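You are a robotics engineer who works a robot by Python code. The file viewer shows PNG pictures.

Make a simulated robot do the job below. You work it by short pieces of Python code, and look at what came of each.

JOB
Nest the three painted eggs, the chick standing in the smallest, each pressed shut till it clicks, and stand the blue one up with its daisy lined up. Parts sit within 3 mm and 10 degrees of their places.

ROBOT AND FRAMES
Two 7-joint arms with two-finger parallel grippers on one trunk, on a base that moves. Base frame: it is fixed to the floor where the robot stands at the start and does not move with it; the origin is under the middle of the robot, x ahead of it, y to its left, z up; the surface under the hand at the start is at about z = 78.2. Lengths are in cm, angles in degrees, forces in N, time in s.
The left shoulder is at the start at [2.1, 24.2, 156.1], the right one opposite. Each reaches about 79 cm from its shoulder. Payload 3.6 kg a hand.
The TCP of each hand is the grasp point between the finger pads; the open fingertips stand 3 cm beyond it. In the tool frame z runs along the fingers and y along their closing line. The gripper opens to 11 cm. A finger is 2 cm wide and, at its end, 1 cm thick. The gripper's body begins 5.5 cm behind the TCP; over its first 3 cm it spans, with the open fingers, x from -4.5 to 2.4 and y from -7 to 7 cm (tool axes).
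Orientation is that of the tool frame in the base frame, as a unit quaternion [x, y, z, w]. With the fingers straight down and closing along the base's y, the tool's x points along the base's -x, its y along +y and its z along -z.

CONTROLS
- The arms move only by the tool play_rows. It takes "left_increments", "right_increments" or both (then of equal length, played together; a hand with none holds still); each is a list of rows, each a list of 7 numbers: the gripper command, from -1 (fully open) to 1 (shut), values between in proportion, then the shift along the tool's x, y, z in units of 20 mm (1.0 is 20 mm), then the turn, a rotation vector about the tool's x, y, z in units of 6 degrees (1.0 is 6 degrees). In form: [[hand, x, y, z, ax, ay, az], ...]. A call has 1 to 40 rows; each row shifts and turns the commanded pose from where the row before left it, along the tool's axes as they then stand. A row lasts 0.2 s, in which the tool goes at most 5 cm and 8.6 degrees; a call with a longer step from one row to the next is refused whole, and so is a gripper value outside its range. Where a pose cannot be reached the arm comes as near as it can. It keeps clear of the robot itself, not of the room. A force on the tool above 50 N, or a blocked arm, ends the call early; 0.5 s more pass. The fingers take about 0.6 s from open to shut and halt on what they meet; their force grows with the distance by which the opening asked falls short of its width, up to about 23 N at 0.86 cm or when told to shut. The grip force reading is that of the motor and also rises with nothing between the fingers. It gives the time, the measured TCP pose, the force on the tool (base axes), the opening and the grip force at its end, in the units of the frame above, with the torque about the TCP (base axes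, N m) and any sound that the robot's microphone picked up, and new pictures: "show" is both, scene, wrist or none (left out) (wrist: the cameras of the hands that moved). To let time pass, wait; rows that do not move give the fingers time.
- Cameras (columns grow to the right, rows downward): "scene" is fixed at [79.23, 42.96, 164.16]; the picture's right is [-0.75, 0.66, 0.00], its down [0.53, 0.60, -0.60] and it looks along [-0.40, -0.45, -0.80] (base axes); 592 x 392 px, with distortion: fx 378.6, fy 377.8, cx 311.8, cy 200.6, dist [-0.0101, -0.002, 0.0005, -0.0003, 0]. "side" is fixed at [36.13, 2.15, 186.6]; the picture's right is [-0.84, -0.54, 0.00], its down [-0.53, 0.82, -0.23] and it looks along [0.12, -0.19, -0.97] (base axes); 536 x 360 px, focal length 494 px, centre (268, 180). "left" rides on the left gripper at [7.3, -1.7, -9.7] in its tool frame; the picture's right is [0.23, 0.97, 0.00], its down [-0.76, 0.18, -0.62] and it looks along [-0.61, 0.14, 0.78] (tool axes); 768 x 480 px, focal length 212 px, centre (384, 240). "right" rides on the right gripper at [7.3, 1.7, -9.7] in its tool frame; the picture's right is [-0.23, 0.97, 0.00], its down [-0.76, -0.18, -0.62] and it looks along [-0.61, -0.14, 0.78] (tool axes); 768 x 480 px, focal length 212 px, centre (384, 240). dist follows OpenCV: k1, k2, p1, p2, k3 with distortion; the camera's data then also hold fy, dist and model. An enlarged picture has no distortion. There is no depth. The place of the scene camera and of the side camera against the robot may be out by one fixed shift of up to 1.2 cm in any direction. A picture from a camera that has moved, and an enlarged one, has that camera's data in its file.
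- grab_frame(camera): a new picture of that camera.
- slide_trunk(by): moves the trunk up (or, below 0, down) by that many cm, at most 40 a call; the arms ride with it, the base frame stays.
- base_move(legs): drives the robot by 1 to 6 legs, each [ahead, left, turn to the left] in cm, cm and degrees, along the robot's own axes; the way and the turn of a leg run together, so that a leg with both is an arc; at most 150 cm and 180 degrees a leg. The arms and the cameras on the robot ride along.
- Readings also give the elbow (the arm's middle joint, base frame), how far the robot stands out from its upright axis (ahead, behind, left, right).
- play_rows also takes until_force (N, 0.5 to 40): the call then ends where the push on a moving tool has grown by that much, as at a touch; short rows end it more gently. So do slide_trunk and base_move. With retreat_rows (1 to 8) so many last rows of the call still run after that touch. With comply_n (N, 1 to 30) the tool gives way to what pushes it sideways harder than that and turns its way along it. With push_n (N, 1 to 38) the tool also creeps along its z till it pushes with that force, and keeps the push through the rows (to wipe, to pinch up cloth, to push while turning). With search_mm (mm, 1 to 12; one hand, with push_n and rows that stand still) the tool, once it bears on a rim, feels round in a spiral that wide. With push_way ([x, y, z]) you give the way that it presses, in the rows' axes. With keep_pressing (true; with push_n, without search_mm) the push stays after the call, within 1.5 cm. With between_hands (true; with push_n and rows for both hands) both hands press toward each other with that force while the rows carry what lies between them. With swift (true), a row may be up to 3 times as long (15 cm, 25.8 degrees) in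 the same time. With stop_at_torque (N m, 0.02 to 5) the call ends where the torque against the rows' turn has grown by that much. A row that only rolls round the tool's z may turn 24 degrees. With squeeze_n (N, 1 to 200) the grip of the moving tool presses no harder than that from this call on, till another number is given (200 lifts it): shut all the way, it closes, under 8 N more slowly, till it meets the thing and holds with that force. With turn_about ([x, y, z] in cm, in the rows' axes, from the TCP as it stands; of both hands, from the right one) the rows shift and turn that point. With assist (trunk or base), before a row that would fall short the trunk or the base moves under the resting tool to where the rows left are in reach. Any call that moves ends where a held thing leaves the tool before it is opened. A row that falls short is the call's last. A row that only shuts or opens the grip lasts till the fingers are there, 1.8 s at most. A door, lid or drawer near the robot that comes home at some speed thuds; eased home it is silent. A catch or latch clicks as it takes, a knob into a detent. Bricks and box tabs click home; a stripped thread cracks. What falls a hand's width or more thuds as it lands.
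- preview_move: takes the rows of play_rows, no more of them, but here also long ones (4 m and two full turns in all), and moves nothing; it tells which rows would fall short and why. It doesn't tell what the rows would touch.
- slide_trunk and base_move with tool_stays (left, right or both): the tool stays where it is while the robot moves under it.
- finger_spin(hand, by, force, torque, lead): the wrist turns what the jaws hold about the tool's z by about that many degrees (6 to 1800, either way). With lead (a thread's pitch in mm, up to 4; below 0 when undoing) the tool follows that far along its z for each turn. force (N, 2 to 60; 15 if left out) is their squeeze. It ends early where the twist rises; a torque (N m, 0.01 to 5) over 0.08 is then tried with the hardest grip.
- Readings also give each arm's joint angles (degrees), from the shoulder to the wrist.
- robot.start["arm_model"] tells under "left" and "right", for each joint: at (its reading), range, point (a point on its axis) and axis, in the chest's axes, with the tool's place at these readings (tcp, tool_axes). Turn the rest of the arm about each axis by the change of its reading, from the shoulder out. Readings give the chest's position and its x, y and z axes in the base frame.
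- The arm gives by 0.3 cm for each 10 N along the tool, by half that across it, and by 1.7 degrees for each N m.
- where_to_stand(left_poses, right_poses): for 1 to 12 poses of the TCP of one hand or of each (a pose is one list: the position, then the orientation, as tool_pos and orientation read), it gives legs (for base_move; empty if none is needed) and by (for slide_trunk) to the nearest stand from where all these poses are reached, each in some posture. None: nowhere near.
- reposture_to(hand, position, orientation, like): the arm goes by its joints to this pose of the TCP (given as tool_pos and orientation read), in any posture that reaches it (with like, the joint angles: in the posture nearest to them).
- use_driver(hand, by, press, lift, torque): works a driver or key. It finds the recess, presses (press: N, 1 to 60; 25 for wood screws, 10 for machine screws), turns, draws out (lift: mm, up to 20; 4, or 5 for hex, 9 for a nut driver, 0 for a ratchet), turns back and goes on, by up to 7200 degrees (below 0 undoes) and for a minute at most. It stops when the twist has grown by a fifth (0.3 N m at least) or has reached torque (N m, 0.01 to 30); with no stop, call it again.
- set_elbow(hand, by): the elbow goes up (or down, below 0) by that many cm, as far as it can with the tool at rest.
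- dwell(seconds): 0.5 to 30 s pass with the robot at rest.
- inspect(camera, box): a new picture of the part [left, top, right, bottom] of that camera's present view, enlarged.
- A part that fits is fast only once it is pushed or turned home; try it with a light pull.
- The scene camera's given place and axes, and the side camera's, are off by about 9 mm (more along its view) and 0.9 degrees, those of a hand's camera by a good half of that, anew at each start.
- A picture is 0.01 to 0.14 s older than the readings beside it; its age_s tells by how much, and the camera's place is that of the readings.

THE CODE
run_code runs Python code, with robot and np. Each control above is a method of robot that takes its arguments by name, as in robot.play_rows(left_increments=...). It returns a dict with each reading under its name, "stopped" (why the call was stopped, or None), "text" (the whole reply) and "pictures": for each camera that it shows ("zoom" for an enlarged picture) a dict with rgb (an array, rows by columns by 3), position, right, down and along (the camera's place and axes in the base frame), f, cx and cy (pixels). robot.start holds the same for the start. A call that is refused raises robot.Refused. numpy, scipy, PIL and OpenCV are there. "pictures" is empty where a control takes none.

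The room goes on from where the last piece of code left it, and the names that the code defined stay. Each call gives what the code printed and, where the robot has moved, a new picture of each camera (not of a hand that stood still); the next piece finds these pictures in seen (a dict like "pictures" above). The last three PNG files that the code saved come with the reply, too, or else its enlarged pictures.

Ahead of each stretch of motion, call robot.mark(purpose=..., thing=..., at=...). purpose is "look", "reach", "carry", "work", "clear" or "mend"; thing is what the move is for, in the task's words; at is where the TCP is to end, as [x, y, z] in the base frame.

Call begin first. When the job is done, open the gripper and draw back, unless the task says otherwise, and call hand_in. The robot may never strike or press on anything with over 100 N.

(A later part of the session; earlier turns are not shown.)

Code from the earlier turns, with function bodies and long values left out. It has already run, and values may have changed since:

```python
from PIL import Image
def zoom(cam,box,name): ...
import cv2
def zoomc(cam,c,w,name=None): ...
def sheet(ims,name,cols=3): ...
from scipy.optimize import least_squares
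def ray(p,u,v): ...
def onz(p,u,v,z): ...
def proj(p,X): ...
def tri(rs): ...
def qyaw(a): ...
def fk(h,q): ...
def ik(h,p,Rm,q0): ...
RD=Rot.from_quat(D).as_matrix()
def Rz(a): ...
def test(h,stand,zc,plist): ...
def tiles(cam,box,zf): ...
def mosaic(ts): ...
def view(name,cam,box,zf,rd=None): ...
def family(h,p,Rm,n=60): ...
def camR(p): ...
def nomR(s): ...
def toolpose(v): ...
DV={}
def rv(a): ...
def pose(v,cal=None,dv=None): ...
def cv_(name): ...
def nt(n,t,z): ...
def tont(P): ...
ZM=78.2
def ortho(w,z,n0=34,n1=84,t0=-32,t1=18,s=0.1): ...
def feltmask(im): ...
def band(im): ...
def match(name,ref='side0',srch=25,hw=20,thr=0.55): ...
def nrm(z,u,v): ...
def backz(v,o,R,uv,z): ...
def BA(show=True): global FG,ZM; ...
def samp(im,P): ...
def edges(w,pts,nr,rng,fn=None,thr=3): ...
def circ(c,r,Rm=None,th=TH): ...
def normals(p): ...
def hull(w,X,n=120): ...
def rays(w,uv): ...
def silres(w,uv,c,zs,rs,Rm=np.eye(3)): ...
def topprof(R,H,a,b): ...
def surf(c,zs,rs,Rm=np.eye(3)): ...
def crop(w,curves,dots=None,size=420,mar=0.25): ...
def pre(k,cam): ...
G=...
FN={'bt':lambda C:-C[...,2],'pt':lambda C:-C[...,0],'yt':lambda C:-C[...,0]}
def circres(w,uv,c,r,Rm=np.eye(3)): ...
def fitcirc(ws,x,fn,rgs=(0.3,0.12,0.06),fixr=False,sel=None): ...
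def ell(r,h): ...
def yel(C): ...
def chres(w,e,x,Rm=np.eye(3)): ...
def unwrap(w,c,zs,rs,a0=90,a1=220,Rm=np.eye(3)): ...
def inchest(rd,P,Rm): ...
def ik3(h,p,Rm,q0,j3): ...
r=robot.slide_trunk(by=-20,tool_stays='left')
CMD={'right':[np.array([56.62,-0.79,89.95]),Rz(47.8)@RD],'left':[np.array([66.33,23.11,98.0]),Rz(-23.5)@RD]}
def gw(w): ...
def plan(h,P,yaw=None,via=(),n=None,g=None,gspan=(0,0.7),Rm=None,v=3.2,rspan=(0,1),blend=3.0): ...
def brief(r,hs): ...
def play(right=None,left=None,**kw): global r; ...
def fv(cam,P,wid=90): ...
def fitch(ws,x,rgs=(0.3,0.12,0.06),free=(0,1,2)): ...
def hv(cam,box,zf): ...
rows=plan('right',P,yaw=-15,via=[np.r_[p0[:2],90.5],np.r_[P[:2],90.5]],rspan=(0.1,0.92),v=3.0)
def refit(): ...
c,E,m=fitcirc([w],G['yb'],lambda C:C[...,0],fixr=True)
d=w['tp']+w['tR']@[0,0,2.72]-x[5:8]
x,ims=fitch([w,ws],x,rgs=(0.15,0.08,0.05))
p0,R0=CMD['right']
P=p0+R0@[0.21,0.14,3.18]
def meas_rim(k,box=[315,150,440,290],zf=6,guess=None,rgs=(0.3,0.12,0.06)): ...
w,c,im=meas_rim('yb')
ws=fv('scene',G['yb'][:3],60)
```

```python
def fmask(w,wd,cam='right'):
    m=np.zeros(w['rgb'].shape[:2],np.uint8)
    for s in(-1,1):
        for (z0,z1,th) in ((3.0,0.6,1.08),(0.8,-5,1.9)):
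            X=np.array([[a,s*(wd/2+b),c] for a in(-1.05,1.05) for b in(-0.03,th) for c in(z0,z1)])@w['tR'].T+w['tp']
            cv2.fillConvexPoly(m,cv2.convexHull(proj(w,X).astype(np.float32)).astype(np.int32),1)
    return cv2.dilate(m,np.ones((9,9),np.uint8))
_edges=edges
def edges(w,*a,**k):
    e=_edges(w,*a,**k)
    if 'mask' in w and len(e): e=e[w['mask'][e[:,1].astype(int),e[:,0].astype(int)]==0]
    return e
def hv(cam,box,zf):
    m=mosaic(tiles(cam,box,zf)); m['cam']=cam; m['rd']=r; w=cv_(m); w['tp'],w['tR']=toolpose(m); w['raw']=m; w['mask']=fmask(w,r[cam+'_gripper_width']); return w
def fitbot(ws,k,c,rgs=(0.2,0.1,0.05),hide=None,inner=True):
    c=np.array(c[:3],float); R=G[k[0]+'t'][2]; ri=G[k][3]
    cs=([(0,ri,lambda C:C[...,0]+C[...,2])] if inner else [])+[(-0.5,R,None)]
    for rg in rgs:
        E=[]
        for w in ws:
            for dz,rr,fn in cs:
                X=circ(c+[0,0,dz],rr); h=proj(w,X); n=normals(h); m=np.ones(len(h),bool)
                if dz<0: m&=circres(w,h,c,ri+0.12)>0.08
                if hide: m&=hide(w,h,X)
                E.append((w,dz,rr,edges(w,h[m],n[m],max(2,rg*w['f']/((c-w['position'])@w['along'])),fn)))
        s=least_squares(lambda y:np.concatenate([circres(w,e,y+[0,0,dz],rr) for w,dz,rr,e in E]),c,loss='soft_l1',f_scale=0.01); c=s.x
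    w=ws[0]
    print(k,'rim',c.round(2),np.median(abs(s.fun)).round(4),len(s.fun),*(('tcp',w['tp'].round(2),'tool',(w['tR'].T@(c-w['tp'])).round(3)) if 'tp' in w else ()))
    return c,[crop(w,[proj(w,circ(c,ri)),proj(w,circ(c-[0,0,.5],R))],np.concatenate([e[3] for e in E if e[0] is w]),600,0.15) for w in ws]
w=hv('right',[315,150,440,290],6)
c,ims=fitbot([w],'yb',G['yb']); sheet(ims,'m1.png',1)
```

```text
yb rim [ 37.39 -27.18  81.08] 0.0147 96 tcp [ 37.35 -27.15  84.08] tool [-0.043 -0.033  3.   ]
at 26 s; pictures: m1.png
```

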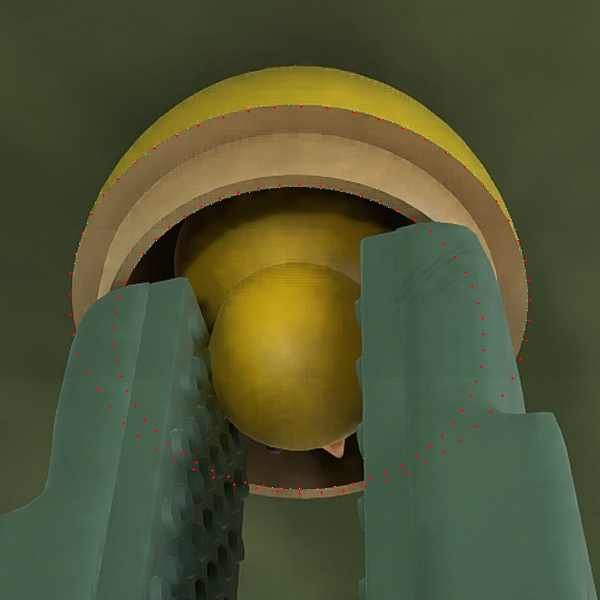

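```python
robot.mark(purpose='clear',thing='the chick',at=CMD['right'][0].tolist())
play(right=[[gw(2.8),0,0,0,0,0,0]])
w=hv('right',[315,170,440,270],6)
c,ims=fitbot([w],'yb',G['yb']); ws=fv('scene',G['yb'][:3],60); sheet(ims+[ws['rgb']],'m1.png',2)
```

```text
right cmd [ 37.29 -27.05  84.02] err [ 0.01 -0.05  0.09] [ 0.23 -0.03  0.07]
stopped: None
time_s: 26.2
right_tool_pos: [37.3, -27.1, 84.11]
right_orientation: [0.13, 0.992, 0.002, 0.0]
right_force: [-0.5, 0.2, -0.2]
right_mean force: [-0.12, -0.04, -0.19]
right_wrist_torque: [0.0, 0.0, 0.01]
right_gripper_width: 2.82
right_gripper_force: 0.1
right_joint angles: [88.5, 59.2, -120.4, 134.9, 80.4, -79.9, 97.7]
right_elbow: [22.26, -48.82, 115.5]
right joints allow a turn about the tool's z of: [70.0, -270.0]
chest position: [23.93, 4.75, 120.04]
yb rim [ 37.38 -27.17  81.1 ] 0.0113 106 tcp [ 37.38 -27.17  84.05] tool [-0.009 -0.013  2.948]
at 26 s; pictures: scene, right, side, m1.png
```

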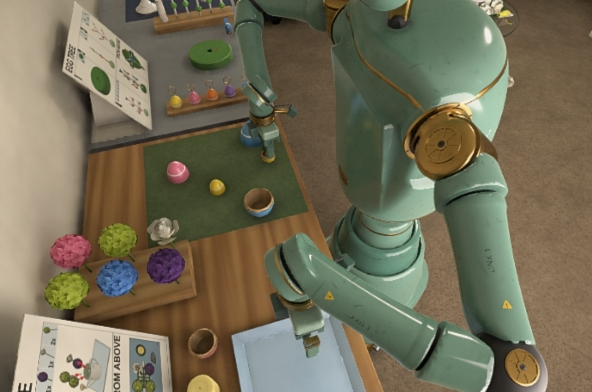

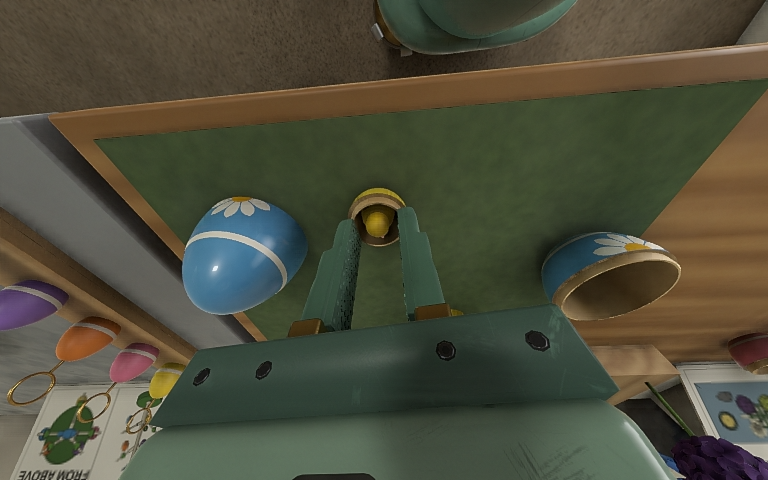

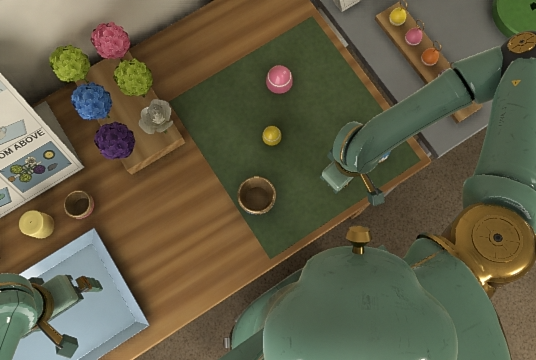

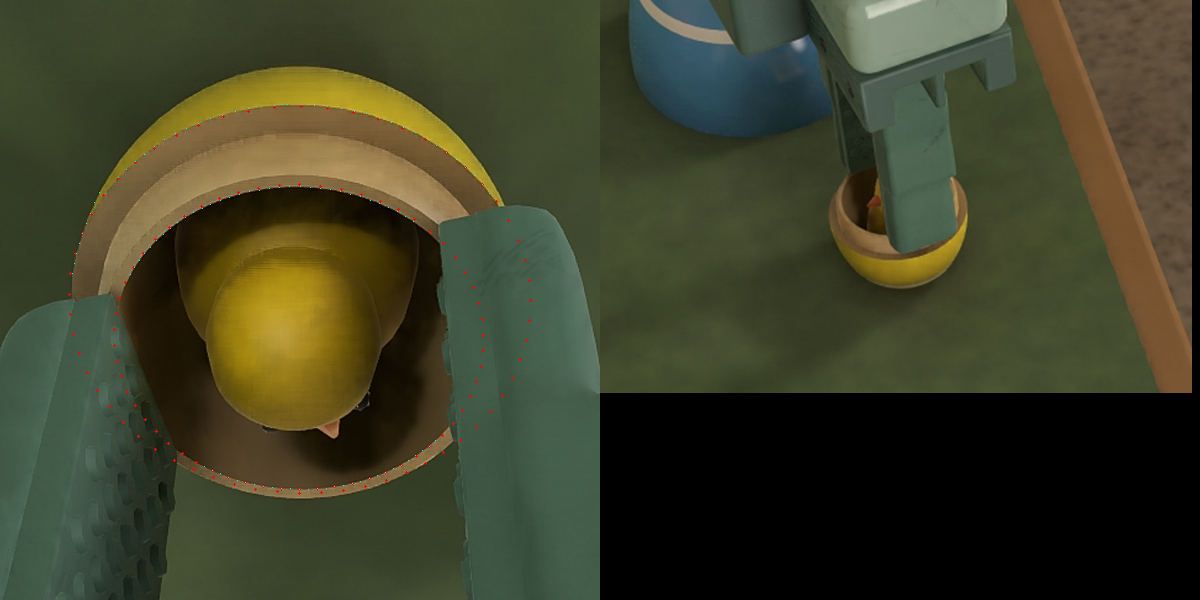

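```python
p0=CMD['right'][0]; P=np.r_[G['yt'][:2],ZM+1.25+2.96]
robot.mark(purpose='reach',thing='the top of the yellow egg',at=P.tolist())
play(right=plan('right',P+[-0.03,0.03,-0.03],via=[np.r_[p0[:2],87.5],np.r_[P[:2],87.5]],g=gw(6.0),gspan=(0.25,0.7)))
def fittop(ws,k,c,Rm=np.eye(3),tilt=False,rgs=(0.35,0.15,0.06),fn=None,hide=None,fixz=False):
    pr=topprof(*G[k][2:]); x=np.r_[c,0,0]; idx=[0,1]+([] if fixz else [2])+([3,4] if tilt else [])
    def full(y): z=x.copy(); z[idx]=y; return z
    RR=lambda z: rv([z[3],z[4],0])@Rm
    for rg in rgs:
        E=[]; S=[]
        for w in ws:
            h=hull(w,surf(x[:3],*pr,RR(x)),160); n=normals(h); px=max(2,rg*w['f']/((x[:3]-w['position'])@w['along']))
            m=hide(w,h) if hide else np.ones(len(h),bool)
            E.append(edges(w,h[m],n[m],px,fn))
            if k in STR:
                for j,(zs,rs) in enumerate(STR[k]):
                    X=circ(x[:3]+RR(x)@[0,0,zs],rs,RR(x)); nn=(circ([0,0,0],1)+[0,0,0.42])@RR(x).T
                    vv=w['position']-X; vis=(nn*vv).sum(1)/np.linalg.norm(vv,axis=1)>0.3
                    h=proj(w,X); n=normals(h); up=proj(w,X+0.05*((circ([0,0,0],-0.42)+[0,0,1])@RR(x).T))-h; n*=np.sign((n*up).sum(1))[:,None]*(1 if j==0 else -1)
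                    S.append((w,zs,rs,edges(w,h[vis],n[vis],px,lambda C:C.min(-1))))
        def f(y):
            z=full(y); return np.concatenate([silres(w,e,z[:3],*pr,RR(z)) for w,e in zip(ws,E) if len(e)]+[circres(w,e,z[:3]+RR(z)@[0,0,zs],rs,RR(z)) for w,zs,rs,e in S])
        s=least_squares(f,x[idx],loss='soft_l1',f_scale=0.01); x=full(s.x)
    w=ws[0]
    print(k,x.round(2),np.median(abs(s.fun)).round(4),len(s.fun),*(('tcp',w['tp'].round(2),'tool',(w['tR'].T@(x[:3]-w['tp'])).round(3),'axis in tool deg',np.degrees(w['tR'].T@RR(x)[:,2])[:2].round(1)) if 'tp' in w else ()))
    return x,[crop(w,[hull(w,surf(x[:3],*pr,RR(x)))],np.concatenate([e]+[q[3] for q in S if q[0] is w]),600,0.2) for w,e in zip(ws,E)]
STR={}
def fitstripe(k):
    ws=[pre(k,c) for c in('scene','side','right')]+[cv_(n) for n in {'bt':['R2','R5'],'pt':['L1'],'yt':['L1','R2']}[k]]
    c=np.r_[G[k][:2],ZM]; pr=topprof(*G[k][2:]); out=[]
    for j in (0,1):
        zs=G[k][3]*(0.48+0.04*j); rs=np.interp(zs,*pr)
        for rg in (0.4,0.1,0.05):
            S=[]
            for w in ws:
                X=circ(c+[0,0,zs],rs); nn=circ([0,0,0],1)+[0,0,0.42]; vv=w['position']-X; vis=(nn*vv).sum(1)/np.linalg.norm(vv,axis=1)>0.3
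                h=proj(w,X); n=normals(h); up=proj(w,X+0.05*(circ([0,0,0],-0.42)+[0,0,1]))-h; n*=np.sign((n*up).sum(1))[:,None]*(1 if j==0 else -1)
                S.append(edges(w,h[vis],n[vis],max(2,rg*w['f']/((c-w['position'])@w['along'])),lambda C:C.min(-1)))
            s=least_squares(lambda y:np.concatenate([circres(w,e,c+[0,0,y[0]],y[1]) for w,e in zip(ws,S)]),[zs,rs],loss='soft_l1',f_scale=0.01); zs,rs=s.x
        out.append((zs,rs)); print(k,j,s.x.round(3),np.interp(zs,*pr).round(3),np.median(abs(s.fun)).round(4))
    STR[k]=out
for k in('yt','pt','bt'): fitstripe(k)
w=hv('right',[315,165,440,290],6)
x,ims=fittop([w],'yt',np.r_[G['yt'][:2],ZM])
ws=[fv('scene',G['yb'][:3],50),fv('side',G['yb'][:3],50)]
xc=G['ch'].copy(); d=G['yb'][:3]+[0,0,0.05]-xc[5:8]; xc[:3]+=d; xc[5:8]+=d
sheet(ims+[crop(q,[hull(q,surf(xc[5:8],*ell(xc[8],xc[8]))),proj(q,circ(G['yb'][:3],1.68))],None,600,0.4) for q in ws],'m1.png',3)
```

```text
right cmd [ 55.82 -27.72  82.35] err [0.14 0.05 0.02] [ 0.11 -0.01  0.07]
stopped: None
time_s: 29.2
right_tool_pos: [55.96, -27.67, 82.37]
right_orientation: [0.13, 0.992, 0.001, 0.0]
right_force: [-0.7, -0.2, -0.4]
right_wrist_torque: [0.01, -0.05, -0.02]
right_gripper_width: 6.05
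right_gripper_force: 0.0
right_joint angles: [87.3, 34.2, -109.8, 94.9, 100.0, -77.2, 77.9]
right_elbow: [34.61, -42.54, 113.93]
right joints allow a turn about the tool's z of: [100.0, -250.0]
chest position: [23.94, 4.75, 120.04]
yt 0 [1.893 1.839] 1.824 0.0003
yt 1 [2.134 1.74 ] 1.73 0.0003
pt 0 [2.698 2.64 ] 2.625 0.0077
pt 1 [3.042 2.503] 2.488 0.0076
bt 0 [3.494 3.482] 3.468 0.0063
bt 1 [3.924 3.298] 3.294 0.006
yt [ 55.84 -27.76  78.14   0.     0.  ] 0.0033 268 tcp [ 56.06 -27.77  82.32] tool [ 0.216 -0.063  4.185] axis in tool deg [-0.   0.1]
at 29 s; pictures: scene, right, side, m1.png
```

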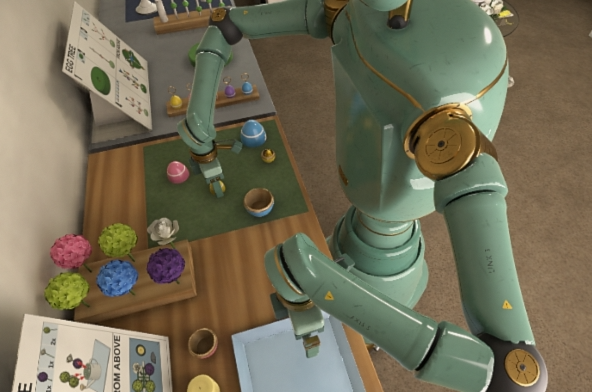

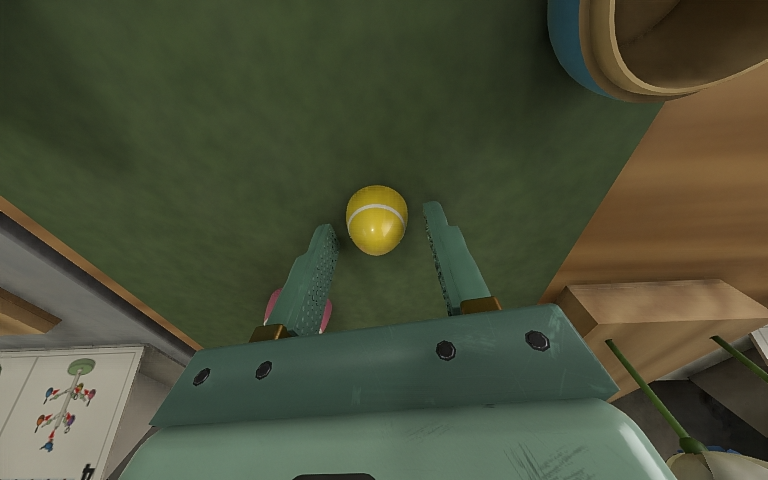

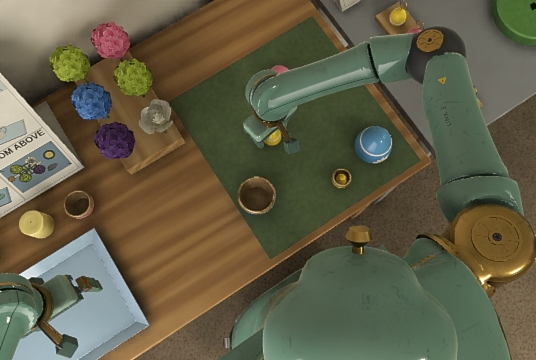

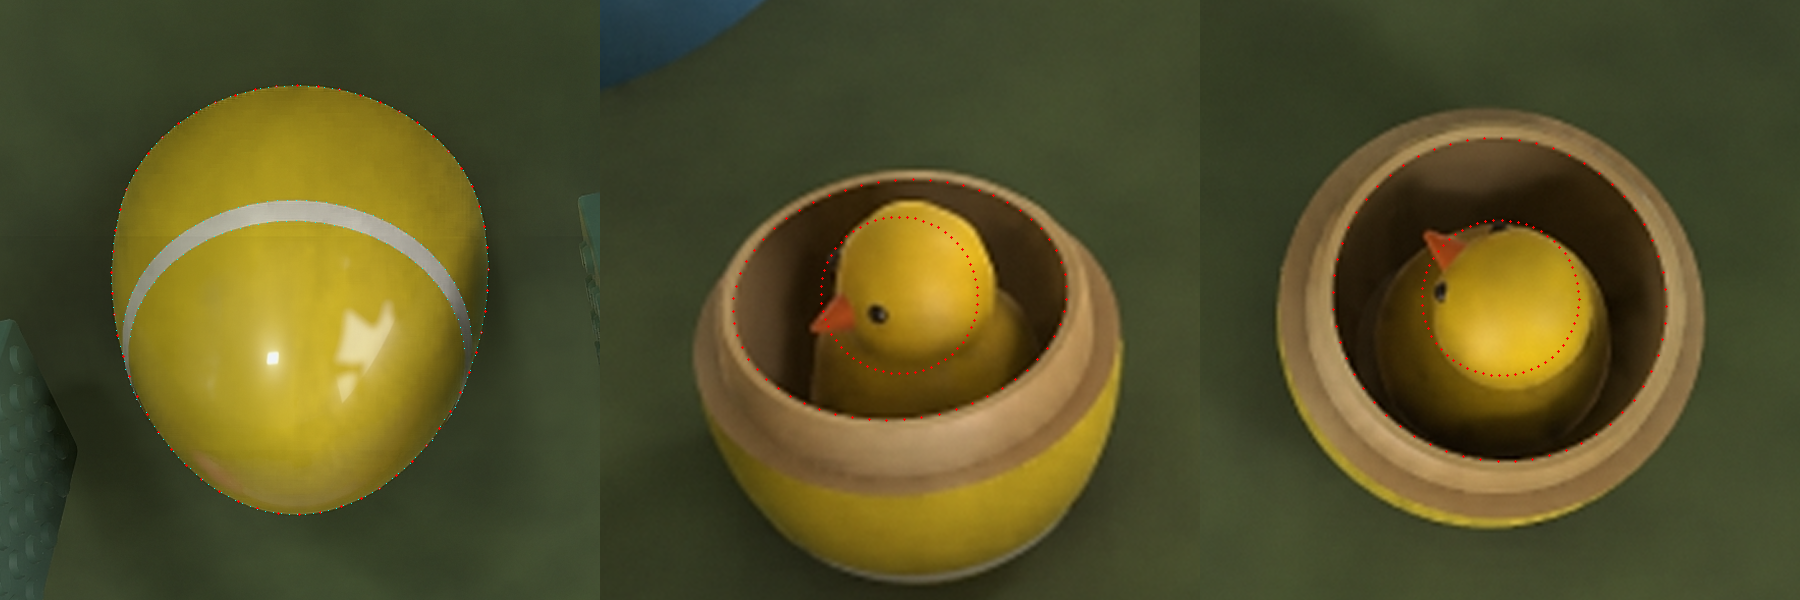

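```python
c=G['yb'][:3]+[-0.15,0,0.15]
for rg in (0.12,0.06):
    E=[]
    for q in ws:
        h=hull(q,surf(c,*ell(.8,.8)),60); E.append(edges(q,h,normals(h),rg*q['f']/110,lambda C:-C[...,0]))
    c=least_squares(lambda y:np.concatenate([silres(q,e,y,*ell(.8,.8)) for q,e in zip(ws,E)]),c,loss='soft_l1',f_scale=.01).x
print('chick head off axis',(c-G['yb'][:3]).round(2))
robot.mark(purpose='reach',thing='the top of the yellow egg',at=P.tolist())
play(right=[[gw(5.2),0.1,-0.02,0,0,0,0],[1,0,0,0,0,0,0]],squeeze_n=16)
w=hv('right',[315,165,440,290],6)
x,ims=fittop([w],'yt',np.r_[G['yt'][:2],ZM],tilt=True); sheet(ims,'m1.png',1)
```

```text
chick head off axis [-0.15  0.08  0.21]
right cmd [ 55.61 -27.71  82.35] err [ 0.09  0.04 -0.07] [ 0.11 -0.01  0.07]
stopped: None
time_s: 30.3
right_tool_pos: [55.7, -27.67, 82.28]
right_orientation: [0.13, 0.992, 0.001, 0.0]
right_force: [-0.6, 1.2, -0.8]
right_wrist_torque: [0.01, 0.01, 0.01]
right_gripper_width: 3.89
right_gripper_force: 15.1
right_joint angles: [87.3, 34.3, -109.9, 95.2, 99.8, -77.2, 78.2]
right_elbow: [34.48, -43.28, 113.9]
right joints allow a turn about the tool's z of: [100.0, -250.0]
chest position: [23.94, 4.75, 120.04]
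yt [ 55.8  -27.72  78.13  -0.02   0.07] 0.0025 213 tcp [ 55.79 -27.72  82.26] tool [-0.003 -0.006  4.136] axis in tool deg [-0.1  0.2]
at 30 s; pictures: scene, right, side, m1.png
```

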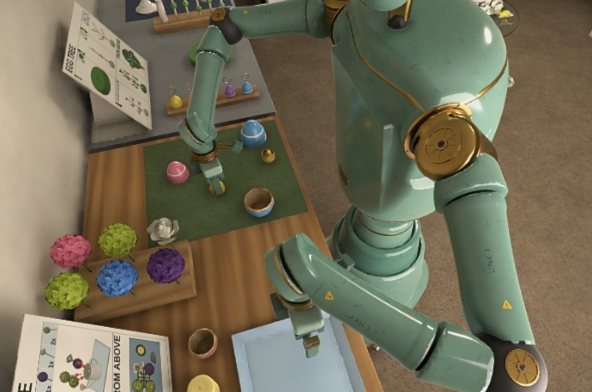

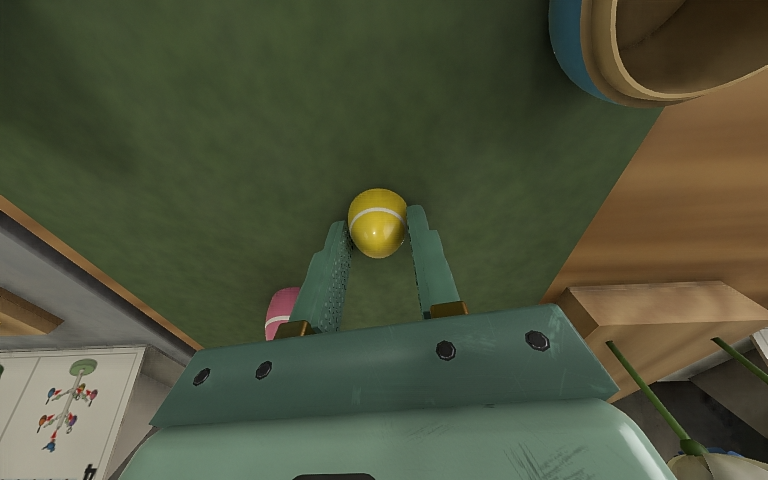

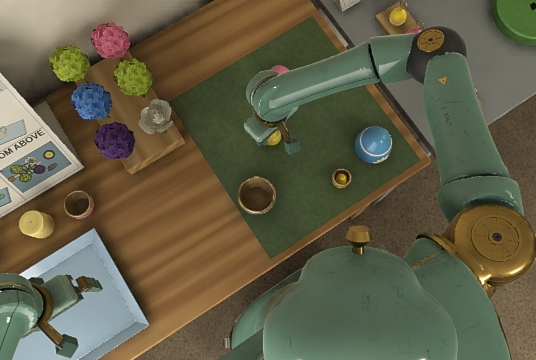

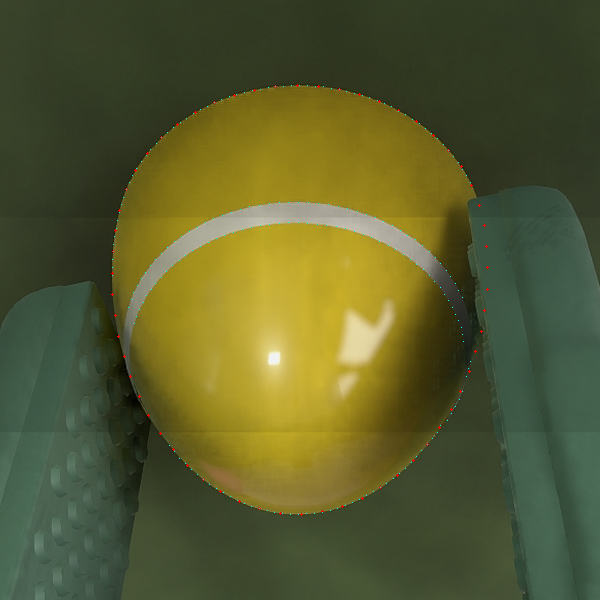

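```python
p0=CMD['right'][0]; P=np.r_[G['yb'][:2]+[-0.12,0.1],86.9]
robot.mark(purpose='carry',thing='the top of the yellow egg',at=np.r_[G['yb'][:2],85.3].tolist())
play(right=plan('right',P,via=[np.r_[p0[:2],88.7],np.r_[P[:2],88.7]],v=2.8))
HELD=np.array([0,0,4.136])
def both(k,box,zf=6,guess=None):
    global HELD
    w=hv('right',box,zf); kt,kb=k+'t',k+'b'
    x,i1=fittop([w],kt,w['tp']+w['tR']@HELD,tilt=True,rgs=(0.12,0.06,0.04))
    HELD=w['tR'].T@(x[:3]-w['tp']); Rm=rv([x[3],x[4],0]); pr=topprof(*G[kt][2:])
    c,i2=fitbot([w],kb,G[kb] if guess is None else guess,hide=lambda w,h,X:silres(w,h,x[:3],*pr,Rm)>0.25)
    d=c-x[:3]; print('rim - top (base)',d.round(3))
    sheet(i1+i2,'m1.png',2); return d,w,x,c
d,w,x,c=both('y',[315,150,440,290])
```

```text
right cmd [ 37.33 -27.14  86.9 ] err [ 0.07 -0.01  0.07] [ 0.11 -0.01  0.07]
stopped: None
time_s: 33.4
right_tool_pos: [37.4, -27.15, 86.97]
right_orientation: [0.13, 0.992, 0.001, 0.0]
right_force: [-1.0, 0.9, -1.0]
right_wrist_torque: [-0.01, -0.01, 0.02]
right_gripper_width: 3.89
right_gripper_force: 14.6
right_joint angles: [93.1, 61.1, -119.0, 138.5, 86.5, -83.6, 98.2]
right_elbow: [21.42, -48.82, 116.94]
right joints allow a turn about the tool's z of: [70.0, -270.0]
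chest position: [24.06, 4.85, 119.92]
yt [ 37.45 -27.21  82.78   0.04   0.12] 0.004 215 tcp [ 37.45 -27.21  86.92] tool [-0.    -0.005  4.137] axis in tool deg [-0.1  0.1]
yb rim [ 37.4  -27.11  81.12] 0.0111 72 tcp [ 37.45 -27.21  86.92] tool [0.078 0.067 5.794]
rim - top (base) [-0.057  0.094 -1.657]
at 33 s; pictures: scene, right, side, m1.png
```

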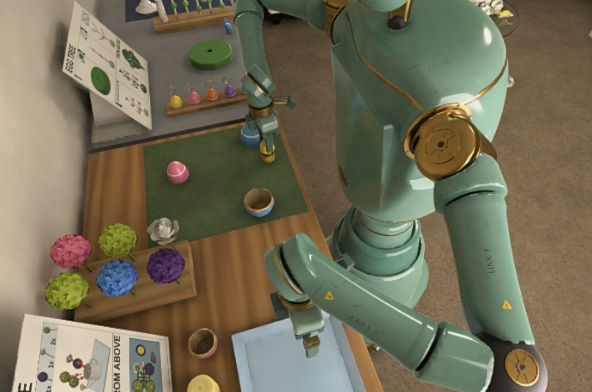

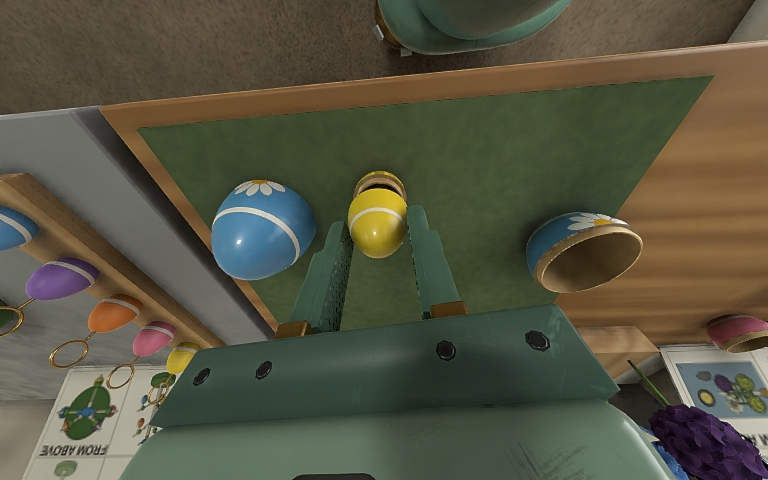

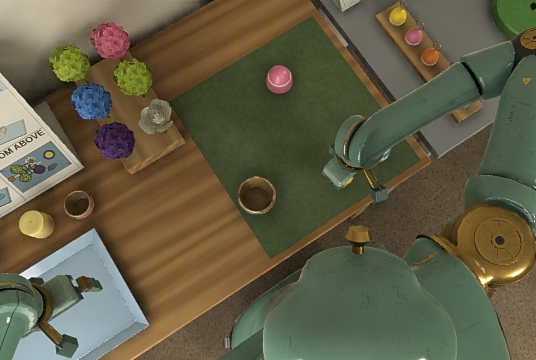

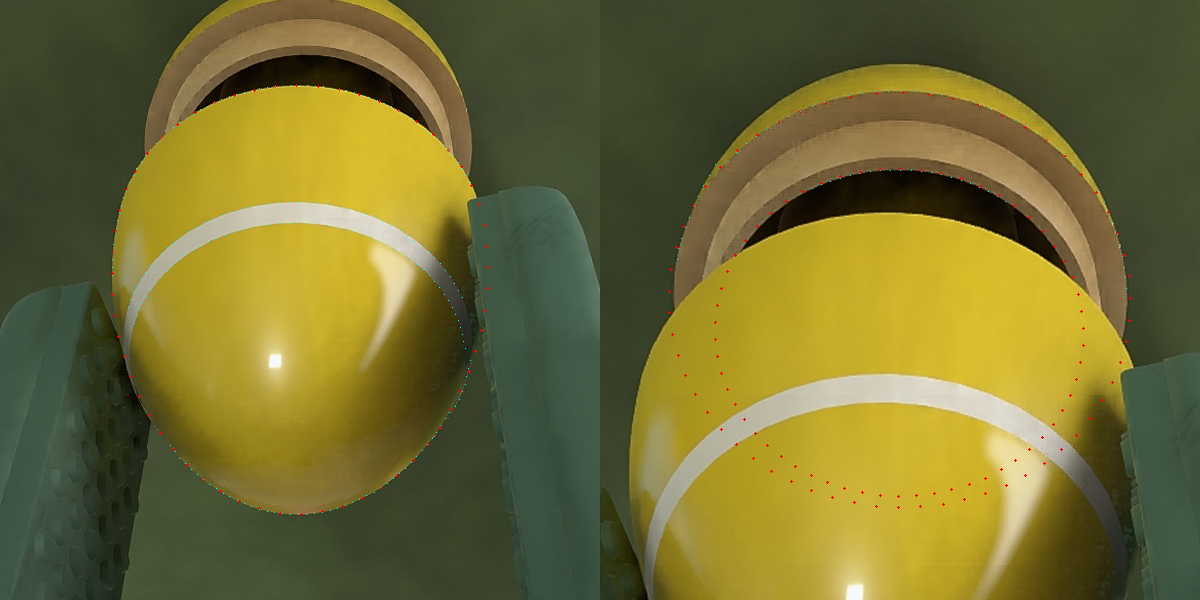

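```python
SH={}
for k in ('yb','bb','pb'):
    ws=[pre(k,c) for c in('scene','side','right')]+[cv_(n) for n in {'yb':['R1','R5'],'bb':['L1','R5','R3','R4'],'pb':['L2','L1']}[k]]
    c=G[k][:3]; y=np.array([-0.5,G[k[0]+'t'][2]-0.02])
    for rg in (0.08,0.05):
        E=[]
        for q in ws:
            h=proj(q,circ(c+[0,0,y[0]],y[1])); n=normals(h); m=circres(q,h,c,G[k][3]+0.12)>0.08
            E.append(edges(q,h[m],n[m],max(2,rg*q['f']/((c-q['position'])@q['along']))))
        s=least_squares(lambda y:np.concatenate([circres(q,e,c+[0,0,y[0]],y[1]) for q,e in zip(ws,E)]),y,loss='soft_l1',f_scale=0.01); y=s.x
    SH[k]=y; print(k,y.round(3),np.median(abs(s.fun)).round(4))
def fitbot(ws,k,c,rgs=(0.2,0.1,0.05),hide=None,inner=True,zs=None):
    c=np.array(c[:3],float); z0=c[2]; ri=G[k][3]; dzs,R=SH[k]
    cs=([(0,ri,lambda C:C[...,0]+C[...,2])] if inner else [])+[(dzs,R,None)]
    for rg in rgs:
        E=[]
        for w in ws:
            for dz,rr,fn in cs:
                X=circ(c+[0,0,dz],rr); h=proj(w,X); n=normals(h); m=np.ones(len(h),bool)
                if dz<0: m&=circres(w,h,c,ri+0.12)>0.08
                if hide: m&=hide(w,h,X)
                E.append((w,dz,rr,edges(w,h[m],n[m],max(2,rg*w['f']/((c-w['position'])@w['along'])),fn)))
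        s=least_squares(lambda y:np.concatenate([circres(w,e,np.r_[y[:2],z0 if zs else y[2]]+[0,0,dz],rr) for w,dz,rr,e in E]),c[:2] if zs else c,loss='soft_l1',f_scale=0.01); c[:len(s.x)]=s.x
    w=ws[0]
    print(k,'rim',c.round(2),np.median(abs(s.fun)).round(4),len(s.fun),*(('tcp',w['tp'].round(2),'tool',(w['tR'].T@(c-w['tp'])).round(3)) if 'tp' in w else ()))
    return c,[crop(w,[proj(w,circ(c,ri)),proj(w,circ(c+[0,0,dzs],R))],np.concatenate([e[3] for e in E if e[0] is w]),600,0.15) for w in ws]
d,w,x,c=both('y',[315,150,440,290])
pr=topprof(*G['yt'][2:])
c2,_=fitbot([w],'yb',G['yb'],hide=lambda w,h,X:silres(w,h,x[:3],*pr)>0.25,zs=True); print(c2-x[:3])
q=fv('scene',x[:3],50); qq=dict(q,tp=w['tp'],tR=w['tR']); q['mask']=fmask(qq,3.9)
xs,ims=fittop([q],'yt',x[:3],rgs=(0.15,0.08),fixz=True); print(G['yb'][:2]-xs[:2]); sheet(ims+[q['rgb']],'m2.png',2)
```

```text
yb [-0.605  2.155] 0.0066
bb [-0.608  4.106] 0.0075
pb [-0.585  3.104] 0.0106
yt [ 37.45 -27.21  82.78   0.03   0.12] 0.0039 215 tcp [ 37.45 -27.21  86.92] tool [-0.    -0.005  4.137] axis in tool deg [-0.1  0.1]
yb rim [ 37.48 -27.16  80.93] 0.0038 71 tcp [ 37.45 -27.21  86.92] tool [-0.016  0.04   5.981]
rim - top (base) [ 0.027  0.045 -1.844]
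yb rim [ 37.47 -27.15  80.98] 0.0047 70 tcp [ 37.45 -27.21  86.92] tool [-0.     0.045  5.94 ]
[ 0.01307092  0.05281972 -1.80306857]
yt [ 37.37 -27.35  82.78   0.     0.  ] 0.0033 100
[0.07889824 0.10660241]
at 33 s; pictures: m1.png, m2.png
```

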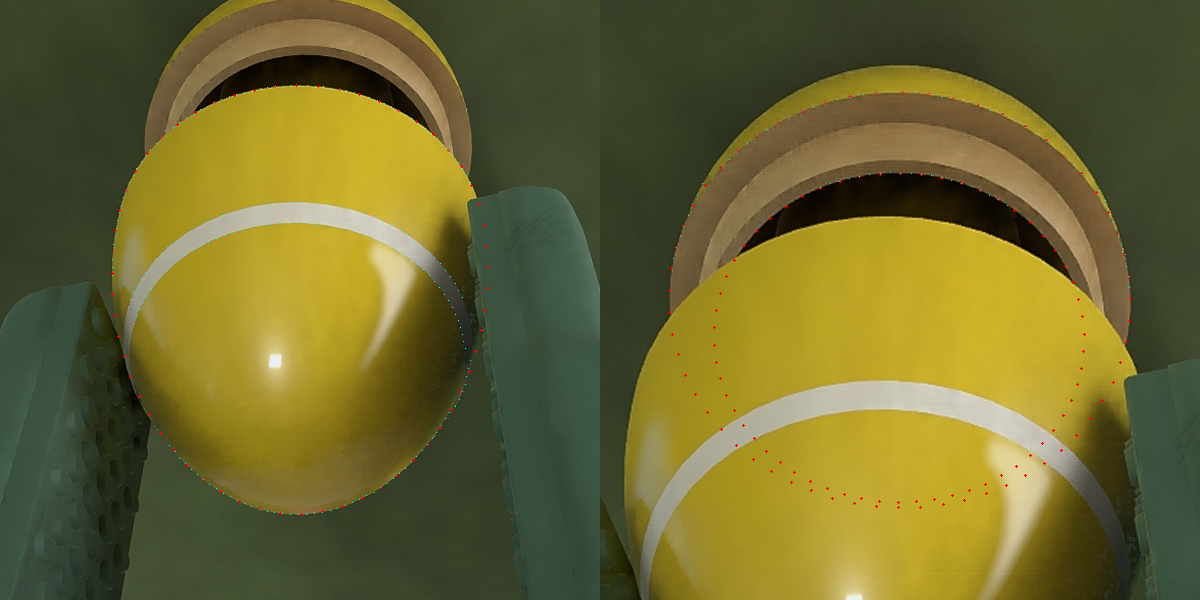

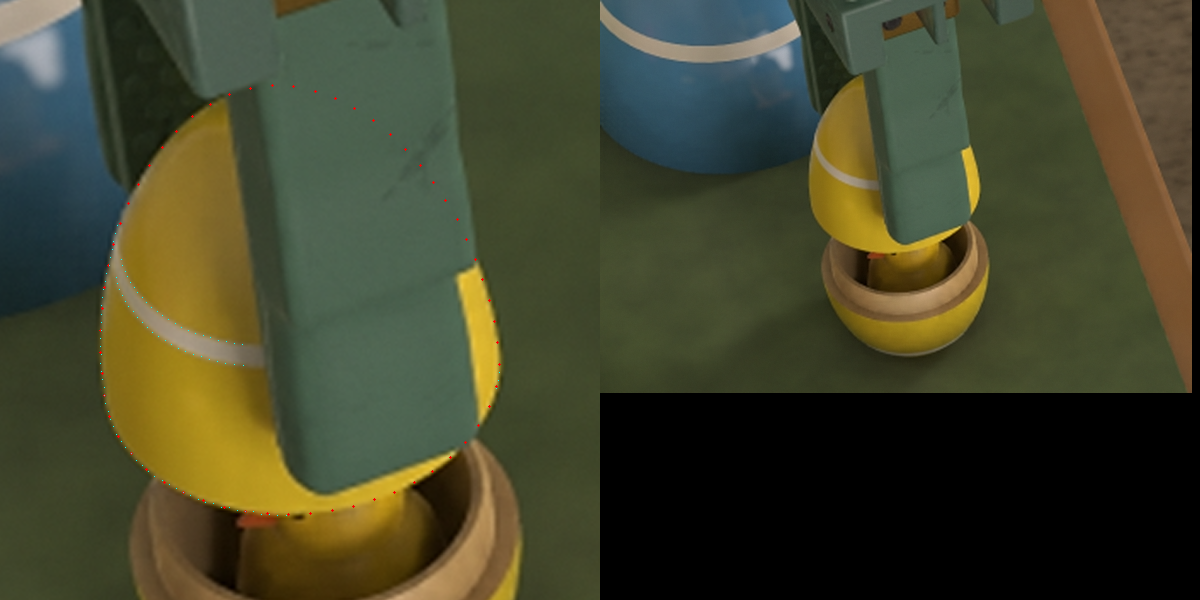

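```python
p0=CMD['right'][0]; P=p0+[0.03,0.05,-2.42]
robot.mark(purpose='carry',thing='the top of the yellow egg',at=[37.45,-27.24,84.5])
play(right=plan('right',P,via=[p0+[0.03,0.05,-0.5]],n=9),until_force=4)
w=hv('right',[315,165,440,290],6); q=fv('scene',G['yb'][:3],50)
x,i1=fittop([w],'yt',w['tp']+w['tR']@HELD,tilt=True,rgs=(0.1,0.06,0.04))
sheet([w['rgb'],q['rgb']],'m1.png',2)
```

```text
right cmd [ 37.36 -27.09  84.48] err [ 0.03 -0.08 -0.01] [0.13 0.1  0.07]
stopped: None
time_s: 35.5
right_tool_pos: [37.39, -27.17, 84.47]
right_orientation: [0.13, 0.992, 0.001, -0.001]
right_force: [-0.8, -0.2, 0.9]
right_wrist_torque: [-0.02, -0.02, -0.01]
right_gripper_width: 3.89
right_gripper_force: 14.9
right_joint angles: [88.9, 59.5, -119.6, 135.5, 81.8, -81.0, 97.8]
right_elbow: [22.23, -48.6, 115.75]
right joints allow a turn about the tool's z of: [70.0, -270.0]
chest position: [24.05, 4.87, 119.93]
heard: snap
yt [ 37.47 -27.22  80.33   0.03   0.14] 0.0041 207 tcp [ 37.47 -27.22  84.46] tool [-0.005 -0.007  4.138] axis in tool deg [-0.   0.2]
at 35 s; pictures: scene, right, side, m1.png
```

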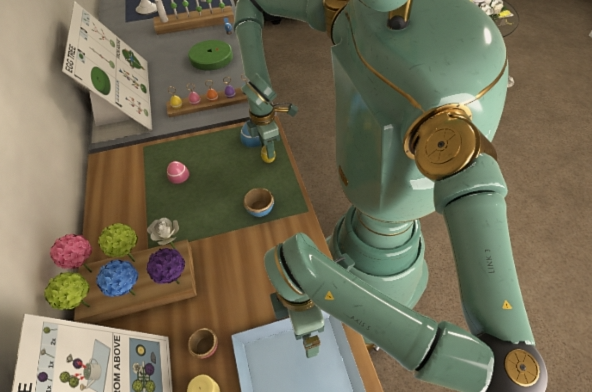

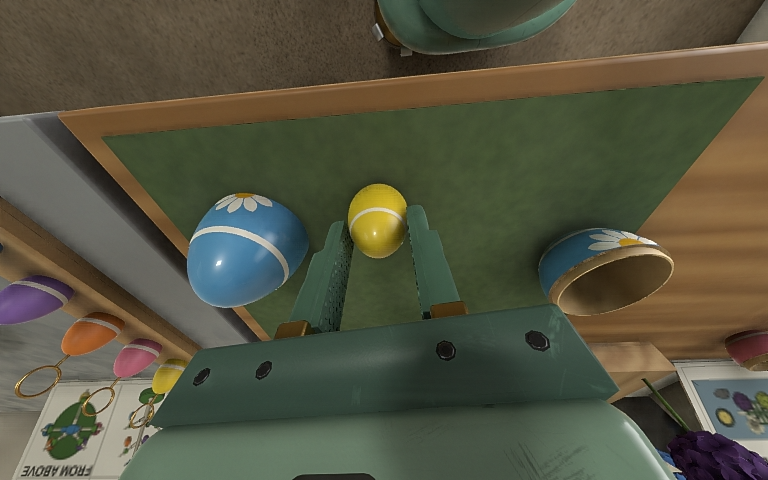

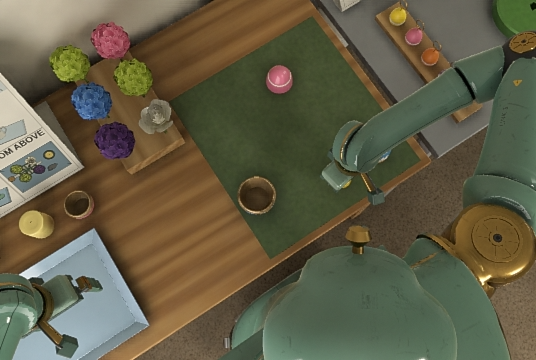

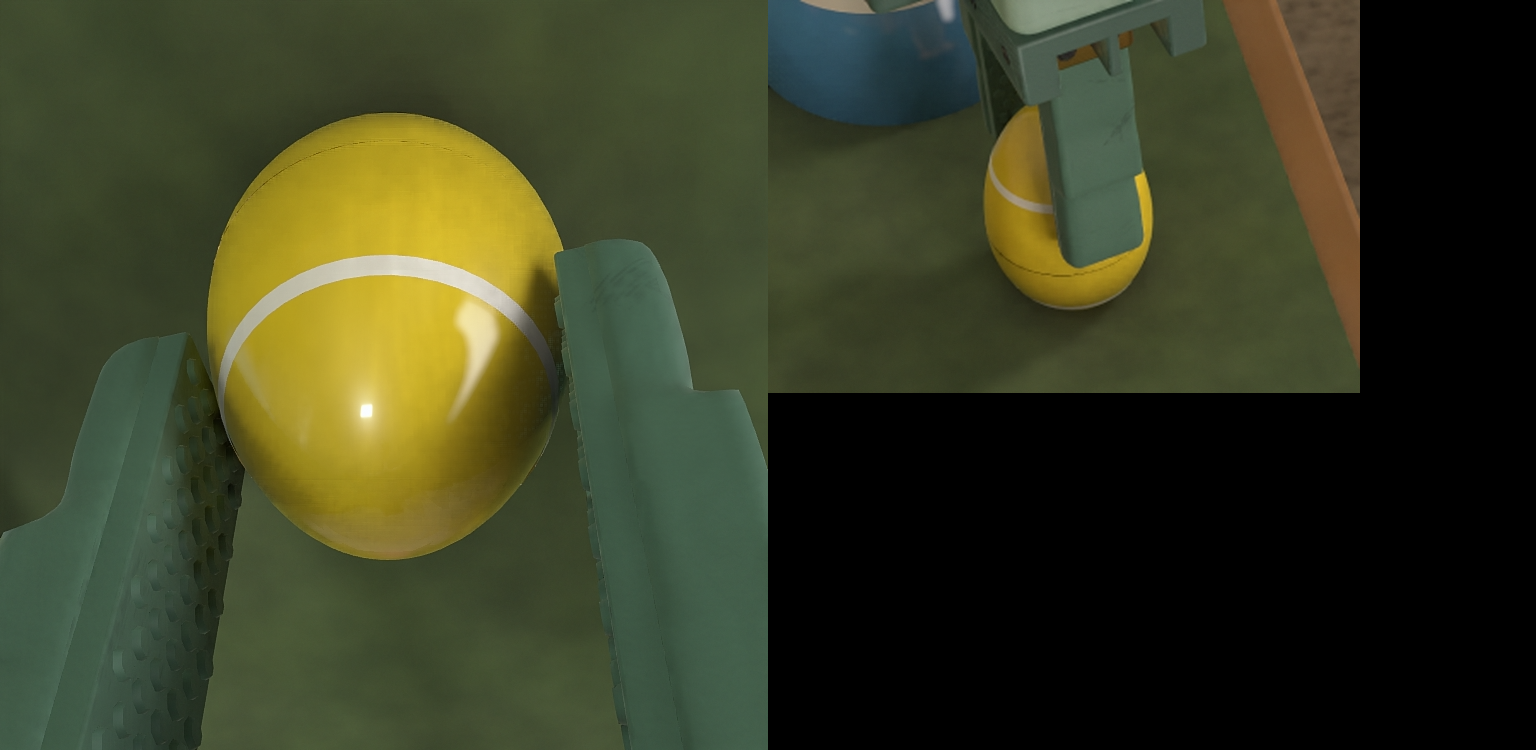

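```python
ims=[]
for nm in ('scene0','side0','L1','L2'):
    q=cv_(nm); cur=[]
    P=np.r_[G['pb'][:2],83.05]; Rm=Rz(20)@RD
    for s in(-1,1):
        for z,th in((3,1.0),(0.6,1.8)):
            e=np.array([[-1,s*3.8,z],[1,s*3.8,z],[1,s*(3.8+th),z],[-1,s*(3.8+th),z],[-1,s*3.8,z]])
            cur.append(proj(q,np.concatenate([np.linspace(e[i],e[i+1],14) for i in range(4)])@Rm.T+P))
    e=np.array([[-4.5,-7,-5.5],[2.4,-7,-5.5],[2.4,7,-5.5],[-4.5,7,-5.5],[-4.5,-7,-5.5]])
    cur.append(proj(q,np.concatenate([np.linspace(e[i],e[i+1],40) for i in range(4)])@Rm.T+P))
    ims.append(ortho(q,78.0,58,92,22,58,0.05))
sheet(ims,'m1.png',2)
```

```text
at 35 s; pictures: m1.png
```

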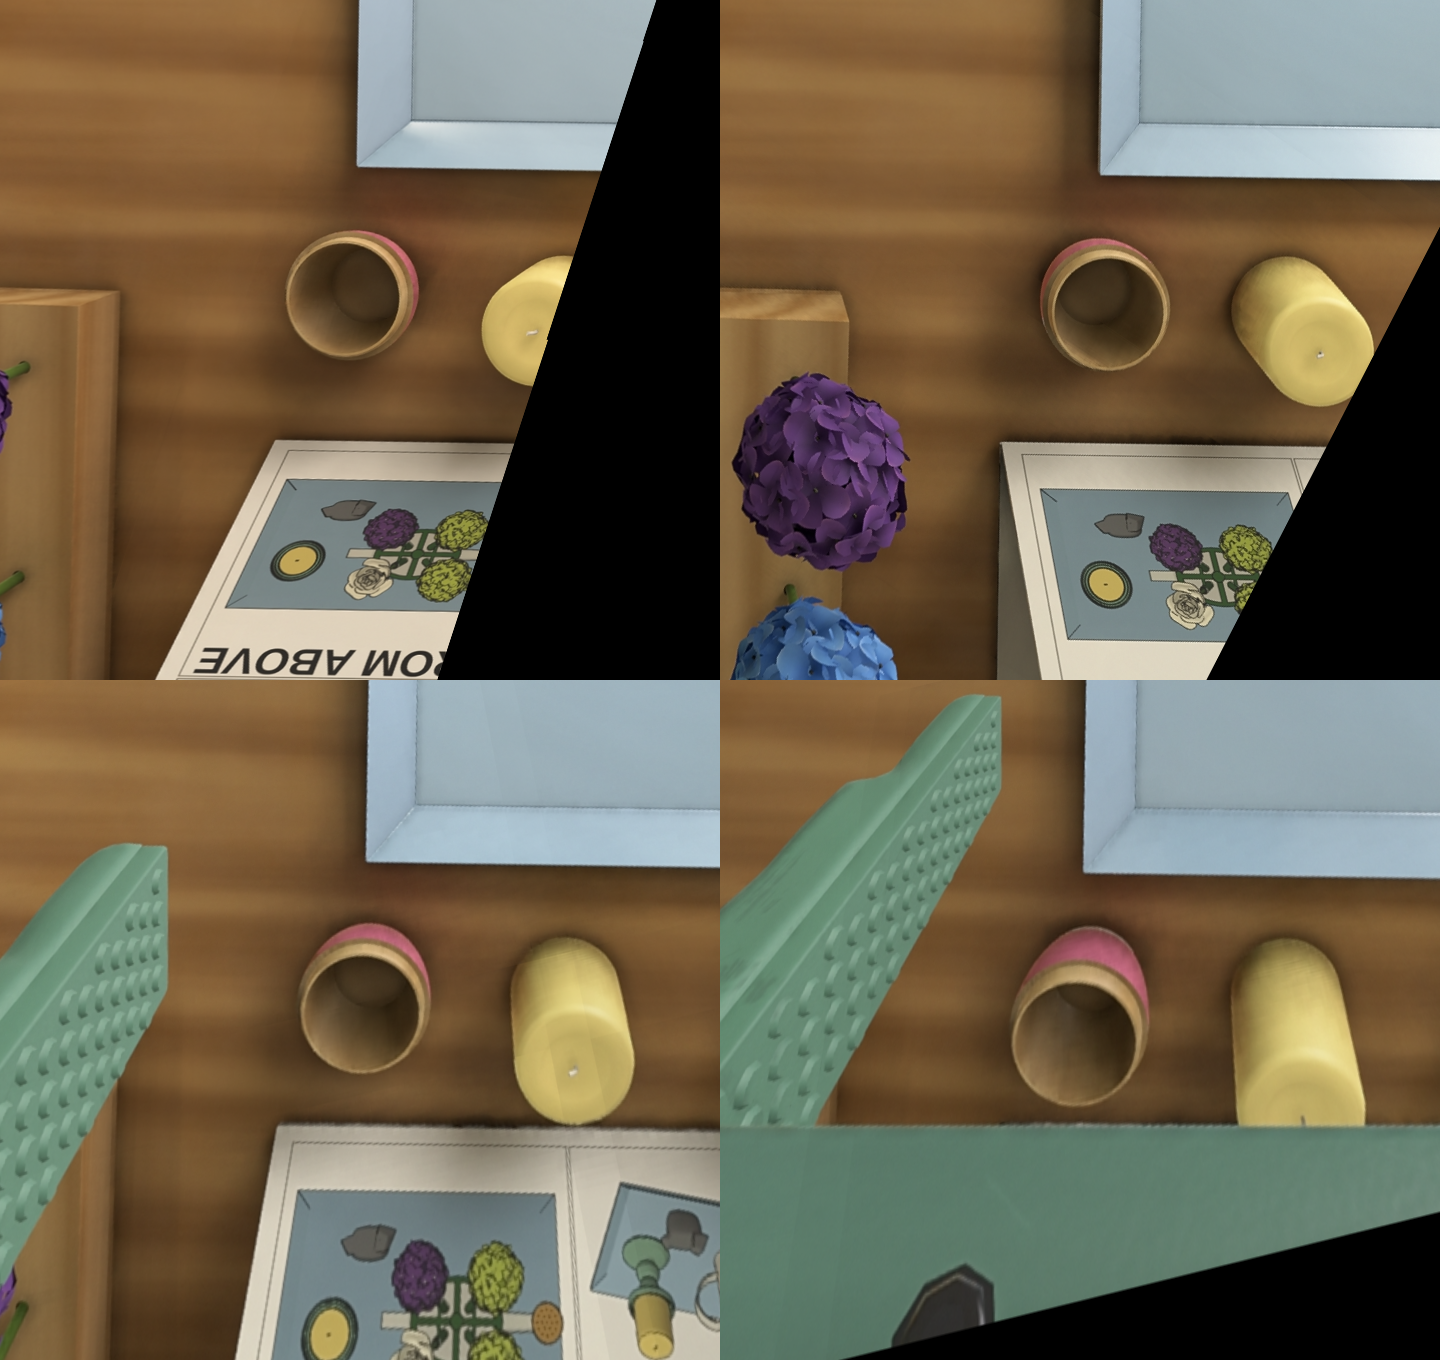

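```python
CMD['left']=[np.array(r['left_tool_pos'])*0.5+0.5*CMD['left'][0],Rz(-23.5)@RD]
P=np.r_[G['pb'][:2]+[-0.08,0.05],83.05]
rows=plan('left',P,yaw=6.5,via=[np.r_[P[:2],91.5]],g=gw(7.9),rspan=(0,0.7),v=3.0)
pv=robot.preview_move(left_increments=rows)['text']; print(pv)
if 'every row' in pv:
    robot.mark(purpose='reach',thing='the lower half of the pink egg',at=P.tolist())
    play(left=rows)
    w=hv('left',[300,140,450,280],5)
    c,ims=fitbot([w],'pb',G['pb'],rgs=(0.25,0.1,0.05)); sheet(ims,'m1.png',1)
```

```text
every row is in reach
left cmd [82.31  8.48 83.05] err [-0.01 -0.04  0.01] [-0.01  0.11  0.04]
stopped: None
time_s: 38.7
left_tool_pos: [82.3, 8.44, 83.06]
left_orientation: [-0.057, 0.998, 0.0, -0.001]
left_force: [-0.8, 0.4, -0.5]
left_wrist_torque: [0.02, -0.02, 0.0]
left_gripper_width: 7.9
left_gripper_force: 0.0
left_joint angles: [60.1, 30.0, -54.2, 67.8, 90.5, -109.4, 92.8]
left_elbow: [62.34, 29.47, 103.91]
left joints allow a turn about the tool's z of: [260.0, -80.0]
chest position: [24.06, 4.86, 119.96]
pb rim [82.35  8.46 81.72] 0.0042 179 tcp [82.27  8.41 83.1 ] tool [-0.083  0.037  1.382]
at 39 s; pictures: scene, left, side, m1.png
```

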